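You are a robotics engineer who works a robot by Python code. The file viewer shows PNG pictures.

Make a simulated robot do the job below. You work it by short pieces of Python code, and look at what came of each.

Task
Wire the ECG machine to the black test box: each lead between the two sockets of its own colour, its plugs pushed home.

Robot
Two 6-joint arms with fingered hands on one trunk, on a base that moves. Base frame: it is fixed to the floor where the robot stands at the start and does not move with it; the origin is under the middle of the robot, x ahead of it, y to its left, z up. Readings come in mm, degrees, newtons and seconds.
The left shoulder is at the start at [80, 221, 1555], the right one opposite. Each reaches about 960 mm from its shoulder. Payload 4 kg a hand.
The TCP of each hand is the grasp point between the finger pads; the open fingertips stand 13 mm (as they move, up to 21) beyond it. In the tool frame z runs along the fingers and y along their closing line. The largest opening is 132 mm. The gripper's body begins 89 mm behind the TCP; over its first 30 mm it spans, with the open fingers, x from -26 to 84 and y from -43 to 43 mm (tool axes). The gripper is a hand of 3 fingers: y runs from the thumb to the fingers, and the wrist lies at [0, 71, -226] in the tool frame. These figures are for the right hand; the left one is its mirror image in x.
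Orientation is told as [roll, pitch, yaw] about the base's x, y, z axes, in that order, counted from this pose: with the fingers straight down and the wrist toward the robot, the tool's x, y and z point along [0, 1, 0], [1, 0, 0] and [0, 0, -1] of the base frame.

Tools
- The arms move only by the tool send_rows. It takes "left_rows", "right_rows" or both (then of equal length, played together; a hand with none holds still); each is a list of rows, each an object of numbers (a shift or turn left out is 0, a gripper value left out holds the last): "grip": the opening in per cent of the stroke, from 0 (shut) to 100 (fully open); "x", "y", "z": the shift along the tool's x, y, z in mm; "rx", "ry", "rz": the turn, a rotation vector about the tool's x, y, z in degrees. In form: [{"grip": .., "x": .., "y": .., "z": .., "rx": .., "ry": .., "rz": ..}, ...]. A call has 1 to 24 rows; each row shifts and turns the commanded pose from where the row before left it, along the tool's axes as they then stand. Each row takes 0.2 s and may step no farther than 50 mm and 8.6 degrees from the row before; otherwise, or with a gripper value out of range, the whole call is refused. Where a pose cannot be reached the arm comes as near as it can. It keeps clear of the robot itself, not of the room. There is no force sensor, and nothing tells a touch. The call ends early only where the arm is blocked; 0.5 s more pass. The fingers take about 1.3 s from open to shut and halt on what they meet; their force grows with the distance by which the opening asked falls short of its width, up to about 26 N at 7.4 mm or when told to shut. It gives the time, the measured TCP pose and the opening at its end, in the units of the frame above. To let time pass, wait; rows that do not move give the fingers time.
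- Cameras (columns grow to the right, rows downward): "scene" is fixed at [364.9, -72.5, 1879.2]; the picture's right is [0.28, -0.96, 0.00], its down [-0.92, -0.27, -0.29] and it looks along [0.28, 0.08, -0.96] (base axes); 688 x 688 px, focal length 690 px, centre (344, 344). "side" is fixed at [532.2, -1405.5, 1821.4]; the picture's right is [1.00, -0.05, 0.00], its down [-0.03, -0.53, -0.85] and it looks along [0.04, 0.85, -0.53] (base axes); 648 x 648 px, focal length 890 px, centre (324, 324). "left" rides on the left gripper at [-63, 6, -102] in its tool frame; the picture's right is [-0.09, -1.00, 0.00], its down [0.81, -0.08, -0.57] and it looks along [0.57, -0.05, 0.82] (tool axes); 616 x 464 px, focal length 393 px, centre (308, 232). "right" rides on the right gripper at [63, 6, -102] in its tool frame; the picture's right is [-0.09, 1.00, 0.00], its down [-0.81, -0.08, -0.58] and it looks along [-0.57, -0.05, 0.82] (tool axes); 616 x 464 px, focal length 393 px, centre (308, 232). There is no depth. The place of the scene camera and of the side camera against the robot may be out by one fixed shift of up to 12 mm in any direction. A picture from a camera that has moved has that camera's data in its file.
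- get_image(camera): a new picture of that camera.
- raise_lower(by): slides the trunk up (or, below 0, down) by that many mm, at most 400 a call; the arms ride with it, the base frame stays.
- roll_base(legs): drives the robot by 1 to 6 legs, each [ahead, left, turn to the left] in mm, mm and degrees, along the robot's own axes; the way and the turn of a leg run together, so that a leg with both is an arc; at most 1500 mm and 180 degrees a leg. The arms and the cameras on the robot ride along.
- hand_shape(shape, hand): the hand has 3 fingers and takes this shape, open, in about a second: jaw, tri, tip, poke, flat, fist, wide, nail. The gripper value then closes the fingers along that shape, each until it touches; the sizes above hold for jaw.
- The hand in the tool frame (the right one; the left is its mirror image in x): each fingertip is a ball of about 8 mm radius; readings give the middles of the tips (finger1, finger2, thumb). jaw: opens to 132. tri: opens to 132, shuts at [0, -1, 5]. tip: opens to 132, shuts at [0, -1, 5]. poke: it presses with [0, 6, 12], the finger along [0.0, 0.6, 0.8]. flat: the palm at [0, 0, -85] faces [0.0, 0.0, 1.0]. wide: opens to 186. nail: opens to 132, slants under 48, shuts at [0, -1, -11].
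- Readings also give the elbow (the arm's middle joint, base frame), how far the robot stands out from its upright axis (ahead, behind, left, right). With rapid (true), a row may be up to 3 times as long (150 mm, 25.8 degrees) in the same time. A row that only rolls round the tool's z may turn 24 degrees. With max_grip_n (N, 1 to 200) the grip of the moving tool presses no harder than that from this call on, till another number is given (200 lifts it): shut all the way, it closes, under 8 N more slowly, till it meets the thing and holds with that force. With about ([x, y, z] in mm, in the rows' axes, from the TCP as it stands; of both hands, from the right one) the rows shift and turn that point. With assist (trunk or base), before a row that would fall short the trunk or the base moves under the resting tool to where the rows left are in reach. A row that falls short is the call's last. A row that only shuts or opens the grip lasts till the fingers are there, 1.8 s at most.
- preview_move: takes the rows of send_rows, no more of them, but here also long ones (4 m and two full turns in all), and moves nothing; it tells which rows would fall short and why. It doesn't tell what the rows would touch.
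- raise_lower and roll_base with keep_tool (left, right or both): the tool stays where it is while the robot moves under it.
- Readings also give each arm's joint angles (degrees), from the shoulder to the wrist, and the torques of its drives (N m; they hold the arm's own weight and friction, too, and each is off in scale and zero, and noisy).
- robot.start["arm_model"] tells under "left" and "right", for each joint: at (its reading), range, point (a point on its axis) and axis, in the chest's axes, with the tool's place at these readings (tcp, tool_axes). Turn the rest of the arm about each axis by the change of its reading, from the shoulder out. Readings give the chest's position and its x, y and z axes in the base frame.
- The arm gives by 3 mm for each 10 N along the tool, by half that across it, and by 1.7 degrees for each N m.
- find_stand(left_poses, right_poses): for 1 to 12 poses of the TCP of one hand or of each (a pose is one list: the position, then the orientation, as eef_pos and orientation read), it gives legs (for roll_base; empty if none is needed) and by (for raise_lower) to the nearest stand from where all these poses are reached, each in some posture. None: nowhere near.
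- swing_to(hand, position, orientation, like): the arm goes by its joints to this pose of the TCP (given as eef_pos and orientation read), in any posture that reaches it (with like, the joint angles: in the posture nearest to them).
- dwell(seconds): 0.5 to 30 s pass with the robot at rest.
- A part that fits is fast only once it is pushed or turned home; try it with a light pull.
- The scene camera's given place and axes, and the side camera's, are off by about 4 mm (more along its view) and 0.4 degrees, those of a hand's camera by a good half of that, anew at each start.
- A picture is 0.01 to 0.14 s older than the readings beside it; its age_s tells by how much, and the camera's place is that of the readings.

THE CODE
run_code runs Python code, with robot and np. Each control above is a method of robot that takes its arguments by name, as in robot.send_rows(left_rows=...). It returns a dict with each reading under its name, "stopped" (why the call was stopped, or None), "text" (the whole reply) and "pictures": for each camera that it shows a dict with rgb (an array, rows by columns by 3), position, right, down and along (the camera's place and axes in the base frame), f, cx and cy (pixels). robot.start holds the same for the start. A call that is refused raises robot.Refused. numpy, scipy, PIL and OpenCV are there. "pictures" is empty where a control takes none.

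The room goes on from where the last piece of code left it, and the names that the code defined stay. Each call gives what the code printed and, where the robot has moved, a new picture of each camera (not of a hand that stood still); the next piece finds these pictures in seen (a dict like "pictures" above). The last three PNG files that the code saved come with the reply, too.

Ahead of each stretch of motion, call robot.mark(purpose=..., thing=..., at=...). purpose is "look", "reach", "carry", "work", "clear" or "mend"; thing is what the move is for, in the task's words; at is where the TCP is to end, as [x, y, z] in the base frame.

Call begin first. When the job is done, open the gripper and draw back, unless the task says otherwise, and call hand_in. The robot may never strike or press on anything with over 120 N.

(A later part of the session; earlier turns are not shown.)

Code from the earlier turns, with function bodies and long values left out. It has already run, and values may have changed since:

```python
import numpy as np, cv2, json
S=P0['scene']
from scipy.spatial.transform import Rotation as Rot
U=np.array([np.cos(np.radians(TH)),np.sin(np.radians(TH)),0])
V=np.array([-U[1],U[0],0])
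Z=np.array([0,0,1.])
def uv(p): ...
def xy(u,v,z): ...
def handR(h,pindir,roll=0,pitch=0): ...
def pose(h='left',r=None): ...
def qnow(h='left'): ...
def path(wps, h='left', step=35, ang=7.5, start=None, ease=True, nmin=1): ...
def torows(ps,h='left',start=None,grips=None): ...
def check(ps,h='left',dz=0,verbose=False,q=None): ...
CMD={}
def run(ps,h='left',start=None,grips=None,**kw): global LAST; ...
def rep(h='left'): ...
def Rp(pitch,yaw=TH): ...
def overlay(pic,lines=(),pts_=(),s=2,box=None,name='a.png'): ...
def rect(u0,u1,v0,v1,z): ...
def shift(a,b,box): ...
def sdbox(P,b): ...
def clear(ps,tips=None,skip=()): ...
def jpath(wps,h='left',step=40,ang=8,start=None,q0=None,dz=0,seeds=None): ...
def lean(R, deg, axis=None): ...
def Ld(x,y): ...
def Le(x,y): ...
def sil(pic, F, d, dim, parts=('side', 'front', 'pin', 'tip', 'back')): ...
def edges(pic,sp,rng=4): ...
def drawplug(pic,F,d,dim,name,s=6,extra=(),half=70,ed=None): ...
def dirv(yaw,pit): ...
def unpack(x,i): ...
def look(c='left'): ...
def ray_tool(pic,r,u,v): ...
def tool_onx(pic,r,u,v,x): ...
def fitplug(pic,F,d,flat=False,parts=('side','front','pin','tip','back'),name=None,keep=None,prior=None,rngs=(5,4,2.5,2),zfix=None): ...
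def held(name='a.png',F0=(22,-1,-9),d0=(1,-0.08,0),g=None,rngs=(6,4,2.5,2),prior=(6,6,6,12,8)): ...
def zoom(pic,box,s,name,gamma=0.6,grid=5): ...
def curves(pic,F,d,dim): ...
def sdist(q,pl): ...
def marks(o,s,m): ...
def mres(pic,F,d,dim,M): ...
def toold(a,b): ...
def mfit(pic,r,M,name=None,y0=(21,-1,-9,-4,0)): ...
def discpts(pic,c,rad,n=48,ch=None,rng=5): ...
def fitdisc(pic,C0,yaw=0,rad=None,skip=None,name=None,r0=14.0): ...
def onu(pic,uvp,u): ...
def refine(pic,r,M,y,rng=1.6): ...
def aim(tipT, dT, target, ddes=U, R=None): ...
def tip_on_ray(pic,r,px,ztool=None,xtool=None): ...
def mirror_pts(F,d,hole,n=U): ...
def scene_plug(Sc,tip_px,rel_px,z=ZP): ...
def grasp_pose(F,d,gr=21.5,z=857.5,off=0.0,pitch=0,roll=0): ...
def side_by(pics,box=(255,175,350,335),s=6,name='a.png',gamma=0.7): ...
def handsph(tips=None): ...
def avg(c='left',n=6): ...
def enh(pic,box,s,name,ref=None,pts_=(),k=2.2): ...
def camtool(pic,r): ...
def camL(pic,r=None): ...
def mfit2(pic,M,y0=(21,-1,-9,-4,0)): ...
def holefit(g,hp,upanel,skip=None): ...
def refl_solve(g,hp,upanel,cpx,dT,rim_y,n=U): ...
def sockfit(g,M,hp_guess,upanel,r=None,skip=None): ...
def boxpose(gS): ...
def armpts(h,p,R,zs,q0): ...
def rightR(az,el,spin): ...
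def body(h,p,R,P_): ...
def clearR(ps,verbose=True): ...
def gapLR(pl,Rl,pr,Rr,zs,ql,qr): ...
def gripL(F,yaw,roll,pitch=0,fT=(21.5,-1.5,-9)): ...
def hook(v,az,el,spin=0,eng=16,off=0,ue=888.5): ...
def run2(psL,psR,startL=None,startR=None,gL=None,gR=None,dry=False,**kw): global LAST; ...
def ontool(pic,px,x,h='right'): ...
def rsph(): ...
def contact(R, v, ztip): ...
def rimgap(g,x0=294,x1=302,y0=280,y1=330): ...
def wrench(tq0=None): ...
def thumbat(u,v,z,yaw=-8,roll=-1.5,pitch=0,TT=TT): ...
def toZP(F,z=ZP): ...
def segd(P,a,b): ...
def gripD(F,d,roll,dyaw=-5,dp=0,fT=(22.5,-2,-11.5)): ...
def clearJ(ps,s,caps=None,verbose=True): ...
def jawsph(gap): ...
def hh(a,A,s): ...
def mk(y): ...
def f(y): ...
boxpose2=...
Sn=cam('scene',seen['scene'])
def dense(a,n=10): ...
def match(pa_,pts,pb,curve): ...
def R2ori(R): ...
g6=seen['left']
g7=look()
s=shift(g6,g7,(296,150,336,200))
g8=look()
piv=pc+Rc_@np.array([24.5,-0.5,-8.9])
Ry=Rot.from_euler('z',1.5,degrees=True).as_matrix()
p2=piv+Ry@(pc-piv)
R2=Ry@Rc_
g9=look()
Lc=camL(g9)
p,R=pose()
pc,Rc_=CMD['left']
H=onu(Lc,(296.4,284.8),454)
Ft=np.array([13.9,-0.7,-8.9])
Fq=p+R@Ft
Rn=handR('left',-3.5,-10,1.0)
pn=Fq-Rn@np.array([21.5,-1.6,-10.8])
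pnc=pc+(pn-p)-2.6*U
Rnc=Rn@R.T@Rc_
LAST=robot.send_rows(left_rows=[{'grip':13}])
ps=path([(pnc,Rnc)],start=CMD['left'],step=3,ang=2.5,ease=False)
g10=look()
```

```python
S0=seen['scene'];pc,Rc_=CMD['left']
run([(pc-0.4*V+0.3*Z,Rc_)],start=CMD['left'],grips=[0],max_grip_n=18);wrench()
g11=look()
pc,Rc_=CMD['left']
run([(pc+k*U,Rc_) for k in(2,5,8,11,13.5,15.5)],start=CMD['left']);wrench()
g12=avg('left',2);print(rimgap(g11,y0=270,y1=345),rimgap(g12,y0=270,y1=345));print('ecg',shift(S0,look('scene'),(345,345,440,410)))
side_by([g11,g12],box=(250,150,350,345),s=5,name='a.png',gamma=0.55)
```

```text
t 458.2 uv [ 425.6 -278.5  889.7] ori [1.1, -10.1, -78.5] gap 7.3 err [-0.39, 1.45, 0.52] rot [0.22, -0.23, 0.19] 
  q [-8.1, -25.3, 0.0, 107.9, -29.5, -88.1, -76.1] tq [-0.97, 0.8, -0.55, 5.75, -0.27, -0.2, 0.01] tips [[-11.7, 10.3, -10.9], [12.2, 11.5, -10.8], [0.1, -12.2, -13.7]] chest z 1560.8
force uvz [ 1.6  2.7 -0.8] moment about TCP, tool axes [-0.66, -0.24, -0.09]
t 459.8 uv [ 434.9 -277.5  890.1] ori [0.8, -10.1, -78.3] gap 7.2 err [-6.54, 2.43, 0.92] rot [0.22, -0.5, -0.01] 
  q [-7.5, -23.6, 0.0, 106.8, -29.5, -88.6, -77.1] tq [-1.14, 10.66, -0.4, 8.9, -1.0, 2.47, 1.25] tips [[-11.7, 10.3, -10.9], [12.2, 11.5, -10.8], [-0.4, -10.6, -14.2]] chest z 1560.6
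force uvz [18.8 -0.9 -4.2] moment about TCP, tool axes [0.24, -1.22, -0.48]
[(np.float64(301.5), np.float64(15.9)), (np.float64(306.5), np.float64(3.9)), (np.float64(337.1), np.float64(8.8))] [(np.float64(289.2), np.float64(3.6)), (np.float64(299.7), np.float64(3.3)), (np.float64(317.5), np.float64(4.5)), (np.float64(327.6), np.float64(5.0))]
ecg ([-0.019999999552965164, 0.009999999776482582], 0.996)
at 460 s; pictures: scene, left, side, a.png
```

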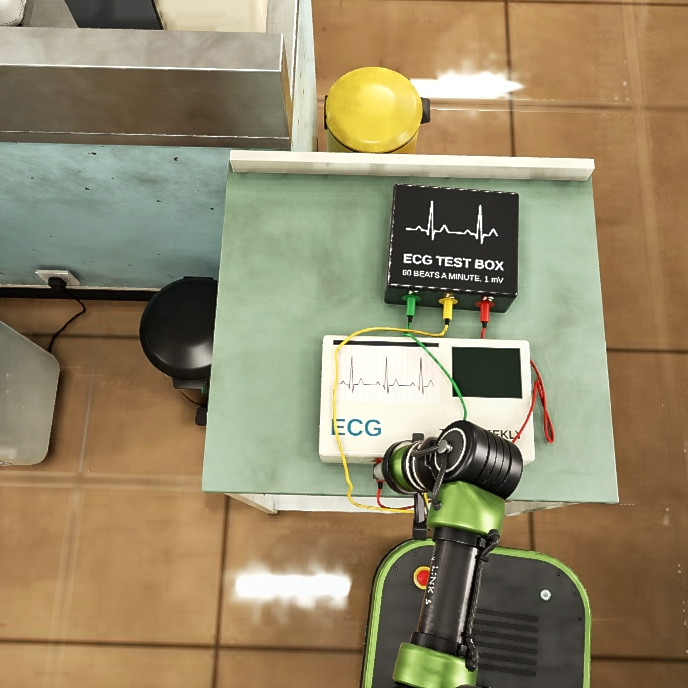

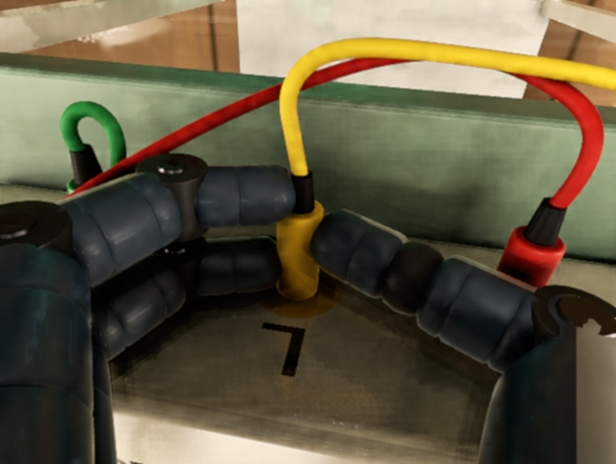

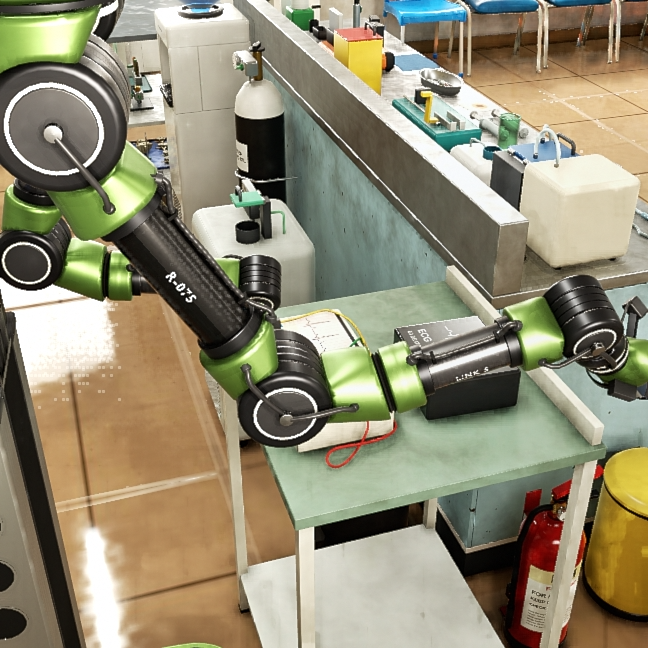

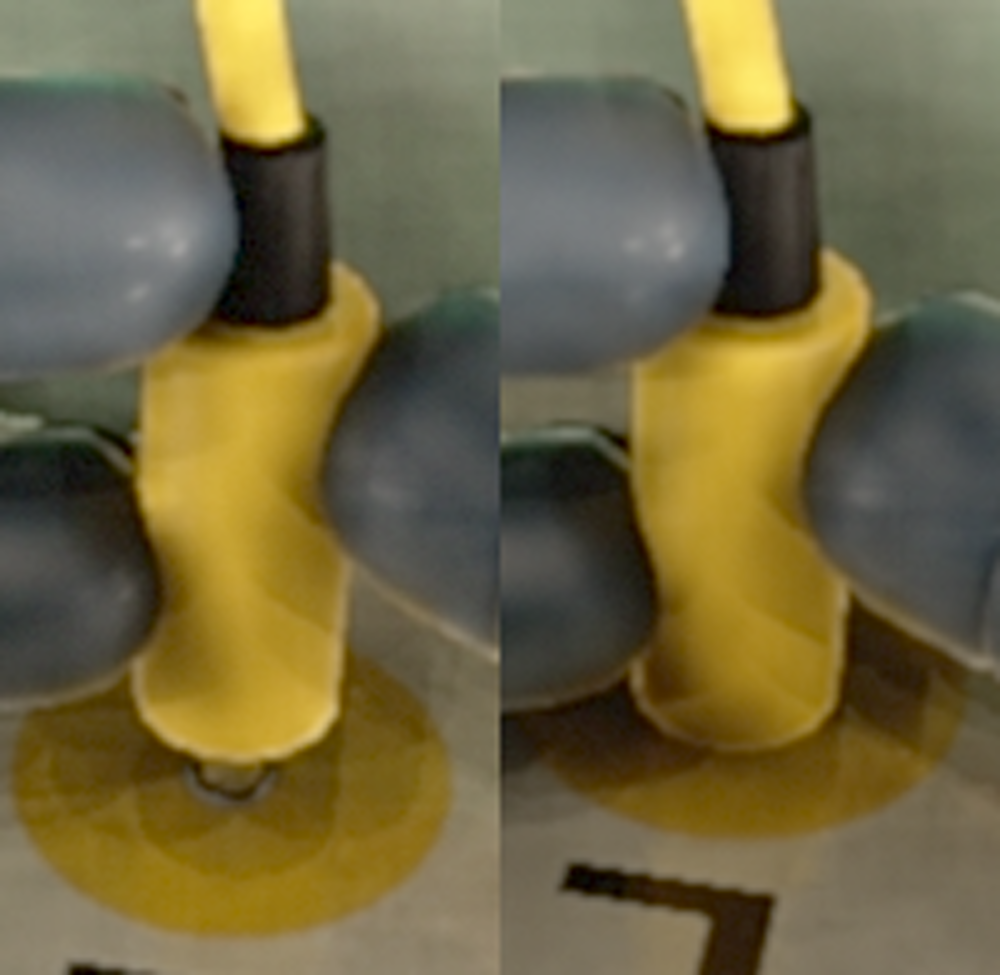

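```python
pc,Rc_=CMD['left']
run([(pc+1.3*U+0.3*Z,Rc_),(pc+2.5*U+0.5*Z,Rc_)],start=CMD['left']);wrench()
g13=avg('left',2);print(rimgap(g13,y0=270,y1=325))
run([(pc-3*U,Rc_),(pc-8*U,Rc_),(pc-11*U,Rc_),(pc-12.5*U,Rc_)],start=CMD['left']);wrench()
g14=avg('left',3);print(rimgap(g14,y0=270,y1=325))
side_by([g13,g14],box=(250,150,350,345),s=5,name='a.png',gamma=0.55)
```

```text
t 460.5 uv [ 435.2 -277.4  890.3] ori [0.7, -10.1, -78.5] gap 7.3 err [-8.7, 2.54, 0.62] rot [0.22, -0.63, 0.19] 
  q [-7.3, -23.4, 0.0, 106.6, -29.5, -88.7, -77.3] tq [0.12, 14.19, -0.56, 9.84, -1.67, 3.74, 1.65] tips [[-11.7, 10.3, -10.9], [12.2, 11.5, -10.8], [-0.4, -10.6, -14.2]] chest z 1561.5
force uvz [26.7  4.7 -6.7] moment about TCP, tool axes [-0.7, -1.61, -0.43]
[(np.float64(288.6), np.float64(2.9)), (np.float64(298.8), np.float64(3.7)), (np.float64(316.3), np.float64(4.5))]
t 461.6 uv [ 432.8 -279.5  889.7] ori [1.2, -10.1, -78.4] gap 7.3 err [3.88, 0.38, 0.52] rot [0.22, -0.11, 0.09] 
  q [-8.0, -24.5, 0.0, 107.6, -29.5, -88.4, -76.3] tq [-2.28, -1.7, -0.58, 4.95, 0.68, -1.14, -0.36] tips [[-11.7, 10.3, -10.9], [12.3, 11.1, -11.3], [-0.4, -10.6, -14.2]] chest z 1560.5
force uvz [-4.2 -3.4  0.9] moment about TCP, tool axes [0.06, -0.11, -0.16]
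[(np.float64(291.8), np.float64(2.2)), (np.float64(301.1), np.float64(5.9)), (np.float64(319.1), np.float64(5.1))]
at 462 s; pictures: scene, side, a.png
```

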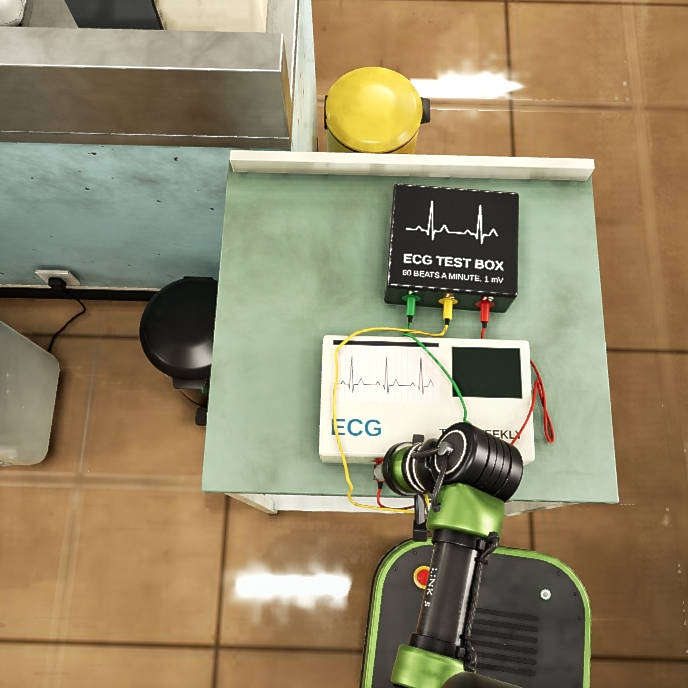

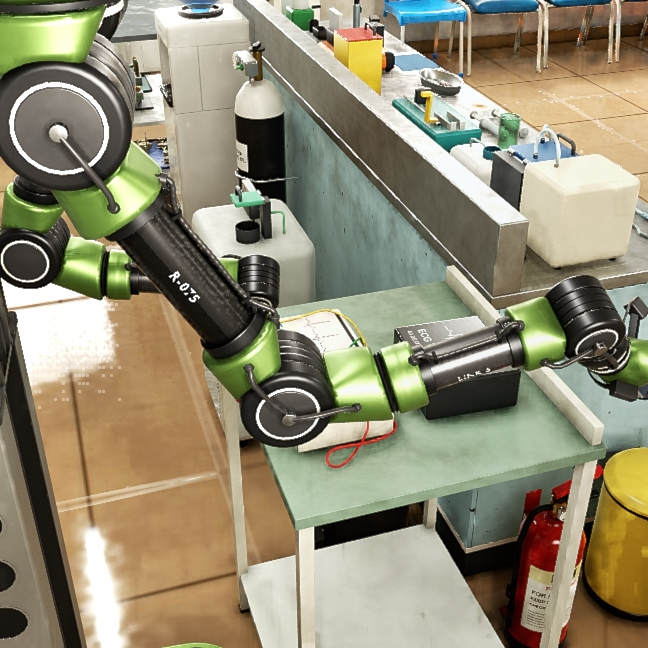

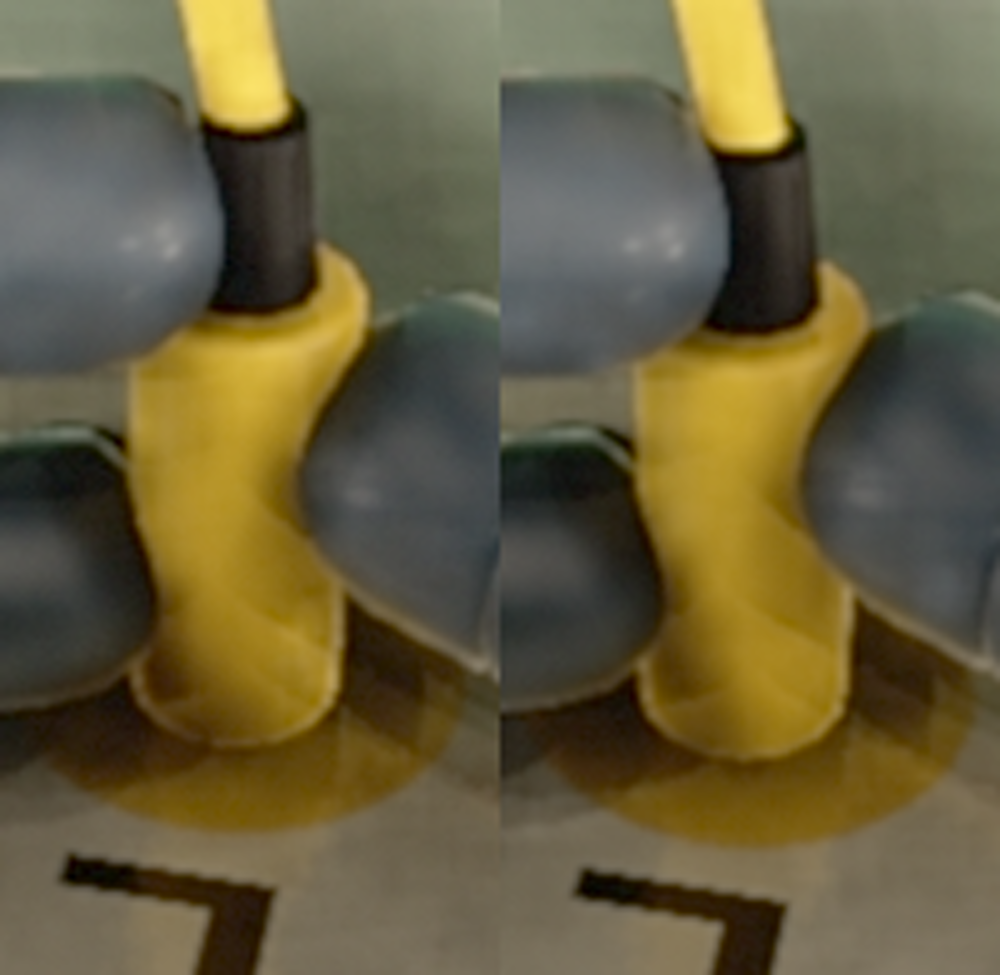

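```python
pc,Rc_=CMD['left']
run([(pc-1.5*U,Rc_)],start=CMD['left']);wrench()
g15=avg('left',3);rg=rimgap(g15,y0=295,y1=325);print(rg)
gp=rg[-1][0]-rg[-2][0]
if 16<gp<19.3:
    ps0=[(pc+3.5*U,Rc_),(pc+3.5*U+1*Z,Rc_),(pc+1.0*U+9*Z,Rc_)]
    ps1=path([(xy(424,-277,940),handR('left',-3,-9,1)),(xy(422,-275,985),handR('left',-1,-8,0))],start=ps0[-1],step=20)
    ps=ps0+ps1;w,e,q=check(ps)
    pv=robot.preview_move(left_rows=torows(ps,start=CMD['left']));print(pv['text'])
    if 'every row is in reach' in pv['text']:
        robot.mark(purpose='clear',thing='yellow plug in the ECG machine',at=ps[-1][0].tolist())
        g=[None]*len(ps);g[0]=16;g[-2]=70
        run(ps,start=CMD['left'],grips=g)
        gV=avg('left',4);gV['rgb']=gV['rgb'].astype(np.uint8);zoom(gV,(130,60,490,260),3,'a.png',gamma=0.75,grid=20)
```

```text
t 462.1 uv [ 432.4 -279.6  889.7] ori [1.2, -10.2, -78.4] gap 7.3 err [4.94, 0.29, 0.52] rot [0.12, -0.11, 0.09] 
  q [-8.0, -24.7, 0.0, 107.8, -29.5, -88.3, -76.2] tq [-2.2, -4.7, -0.79, 3.96, 0.69, -2.0, -0.71] tips [[-11.7, 10.3, -10.9], [12.3, 11.1, -11.3], [-0.4, -10.6, -14.2]] chest z 1560.5
force uvz [-9.4 -2.3  1.9] moment about TCP, tool axes [0.02, 0.19, -0.06]
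[(np.float64(301.8), np.float64(7.1)), (np.float64(319.6), np.float64(5.1))]
check: rows 9 margin 10.3 max joint step 3.3 err 0.0 end q [  -9.6  -25.9  124.2  -32.  -104.7  -82. ]
every row is in reach
left fingertips at the last pose, as now bent (base frame): [[468.0, -170.0, 998.0], [492.0, -165.0, 998.0], [475.0, -146.0, 998.0]]
t 464.5 uv [ 422.9 -273.2  985.7] ori [0.0, -7.8, -76.7] gap 92.4 err [0.89, 1.78, 0.7] rot [0.2, -0.04, 0.3] 
  q [-9.2, -26.5, 0.0, 124.7, -32.3, -104.2, -82.6] tq [-1.33, 1.03, -0.54, 6.19, -0.27, -0.43, -0.03] tips [[-11.8, 54.3, 4.9], [12.9, 53.3, 5.0], [0.0, -54.9, 4.4]] chest z 1561.9
at 464 s; pictures: scene, left, side, a.png
```

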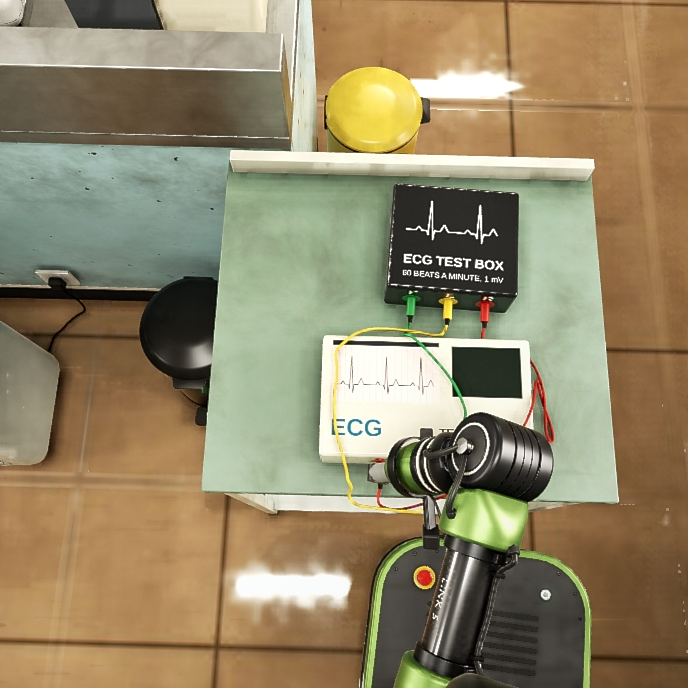

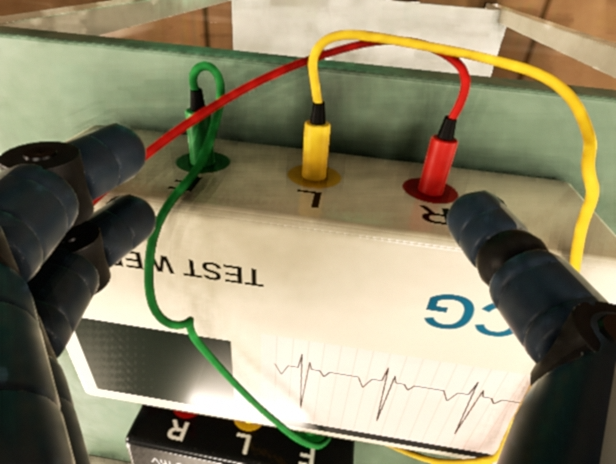

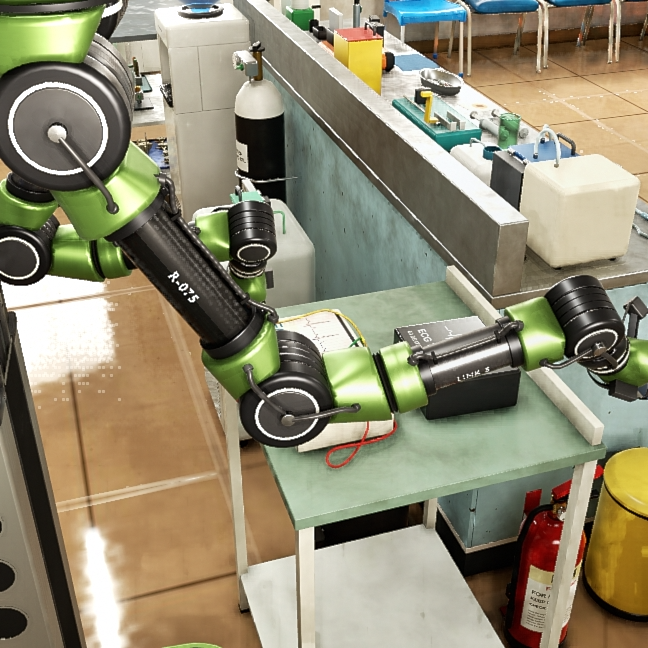

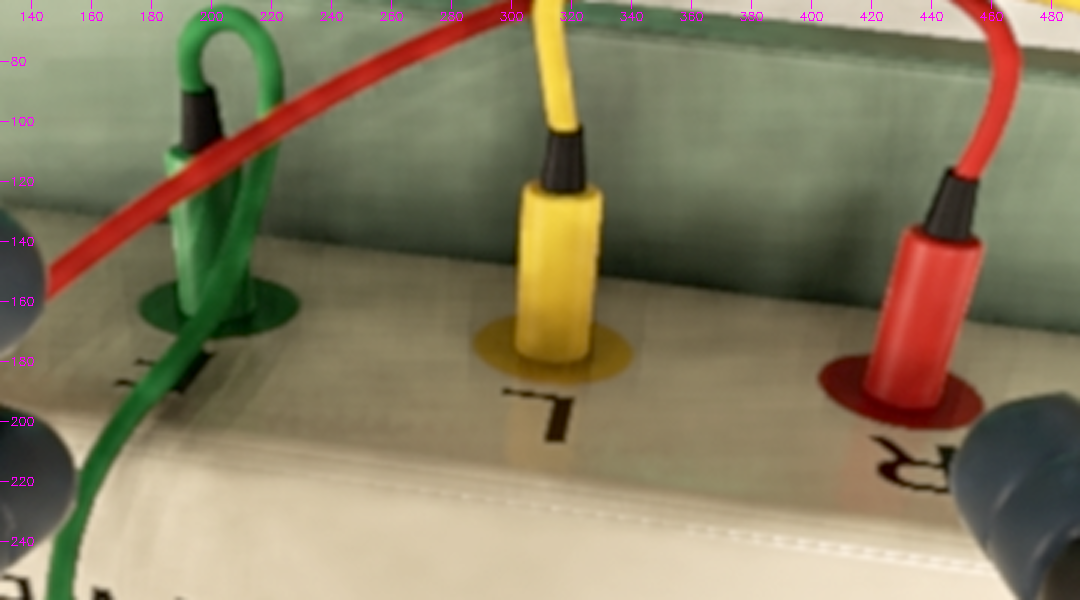

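```python
W=[(xy(438,-225,1040),handR('left',0,-12,5)),(xy(470,-20,1110),handR('left',0,-15,15))]
ps=path(W,start=CMD['left'],step=42,ang=7);w,e,q=check(ps)
t100=np.array([[-12,74,5],[12,74,5],[0,-75,4]]);clear(ps,t100)
pv=robot.preview_move(left_rows=torows(ps,start=CMD['left']));print(pv['text'])
if w>1 and 'every row is in reach' in pv['text']:
    robot.mark(purpose='clear',thing='ECG machine and its leads',at=ps[-1][0].tolist())
    g=[None]*len(ps);g[2]=100
    run(ps,start=CMD['left'],grips=g)
gS=avg('scene',4);gS['rgb']=gS['rgb'].astype(np.uint8)
for nm,b in(('box green',(398,286,424,322)),('box yellow',(434,288,462,324)),('box red',(471,290,499,324))):
    print(nm,'against the picture before the yellow cord was handled',shift(Sn,gS,b))
bp=boxpose2(gS,[(25,4,-3)],ur=(690,826),vr=(-400,-238))
print('ecg against the start',shift(S,gS,(450,345,528,402)))
zoom(gS,(300,170,580,530),3,'a.png',gamma=0.9,grid=20)
```

```text
check: rows 9 margin 9.7 max joint step 9.9 err 0.0 end q [  54.6   -7.2  130.    -7.8  -95.5 -134.2]
clear {'ecg': (37.9, 0, [0.0, -75.0, 4.0]), 'box': (252.2, 0, [12.0, 74.0, 5.0]), 'rail': (477.6, 8, [0.0, -75.0, 4.0]), 'table': (114.8, 0, [0.0, -75.0, 4.0]), 'gplug': (261.4, 0, [12.0, 74.0, 5.0]), 'rplug': (256.0, 0, [12.0, 74.0, 5.0])}
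every row is in reach
left fingertips at the last pose, as now bent (base frame): [[465.0, 45.0, 1117.0], [487.0, 52.0, 1123.0], [450.0, 151.0, 1093.0]]
t 467.0 uv [ 471.9  -22.3 1109.4] ori [14.9, -14.9, -75.6] gap 131.8 err [1.92, -2.28, -0.6] rot [0.05, -0.15, 0.21] 
  q [54.7, -7.2, 0.0, 130.4, -7.6, -95.9, -134.6] tq [-1.44, 7.39, -0.81, 5.0, 0.02, 0.18, 0.12] tips [[-11.8, 73.6, 6.4], [12.3, 73.7, 5.6], [-0.2, -75.5, 4.4]] chest z 1561.9
box green against the picture before the yellow cord was handled ([0.0, 0.0], 0.999)
box yellow against the picture before the yellow cord was handled ([-0.019999999552965164, -0.05000000074505806], 0.999)
box red against the picture before the yellow cord was handled ([-0.009999999776482582, 0.009999999776482582], 0.999)
box moved u,v,turn [25.6  4.1 -2.8] res 0.18
ecg against the start ([-0.029999999329447746, -0.009999999776482582], 0.99)
at 467 s; pictures: scene, left, side, a.png
```

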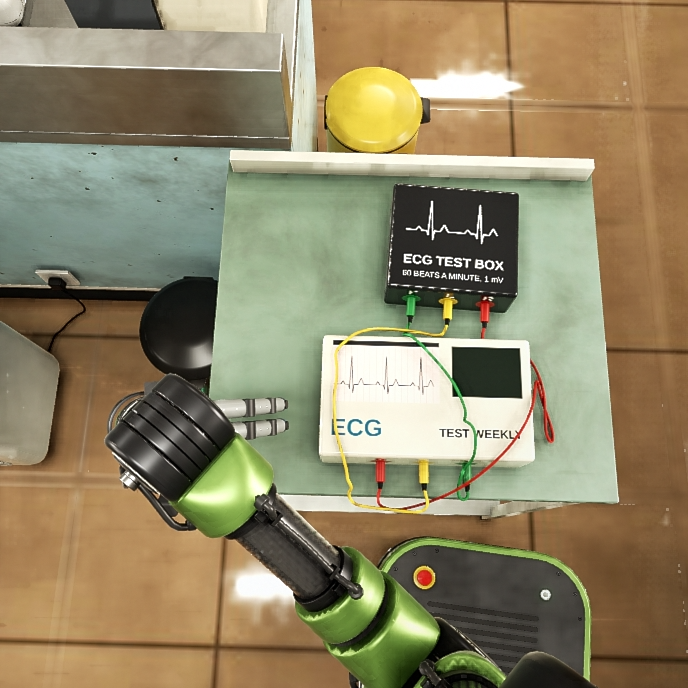

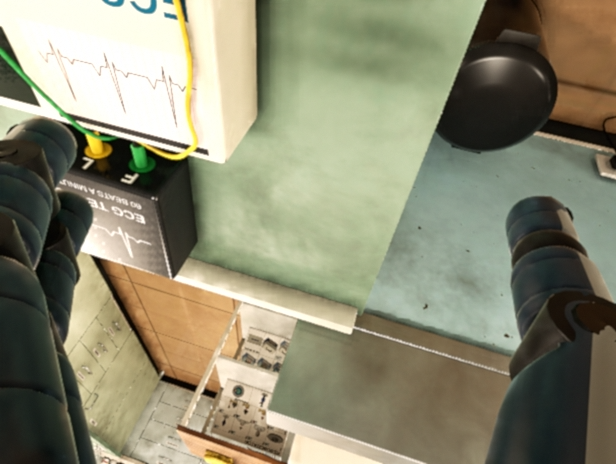

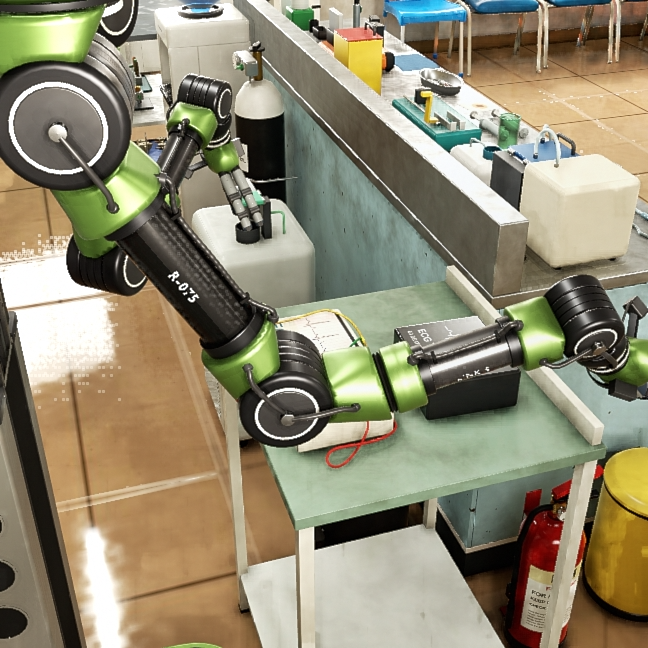

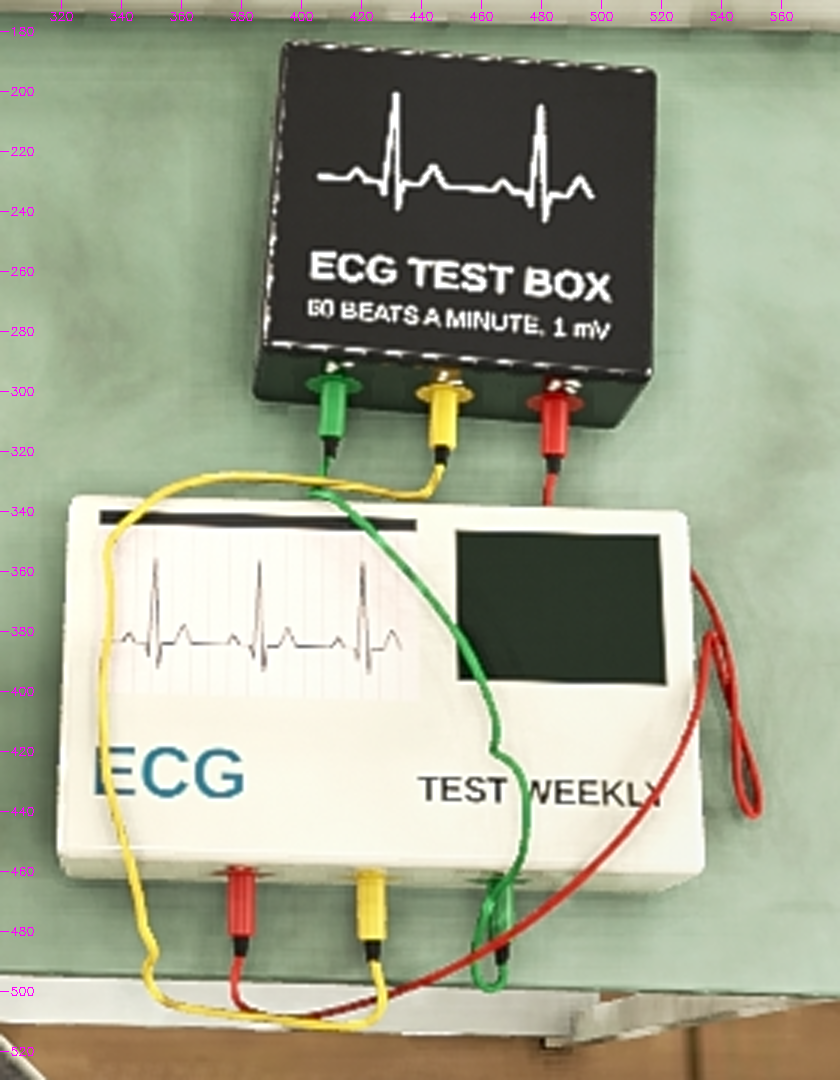

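Request:
hand_in()

```text
Handed in.
```

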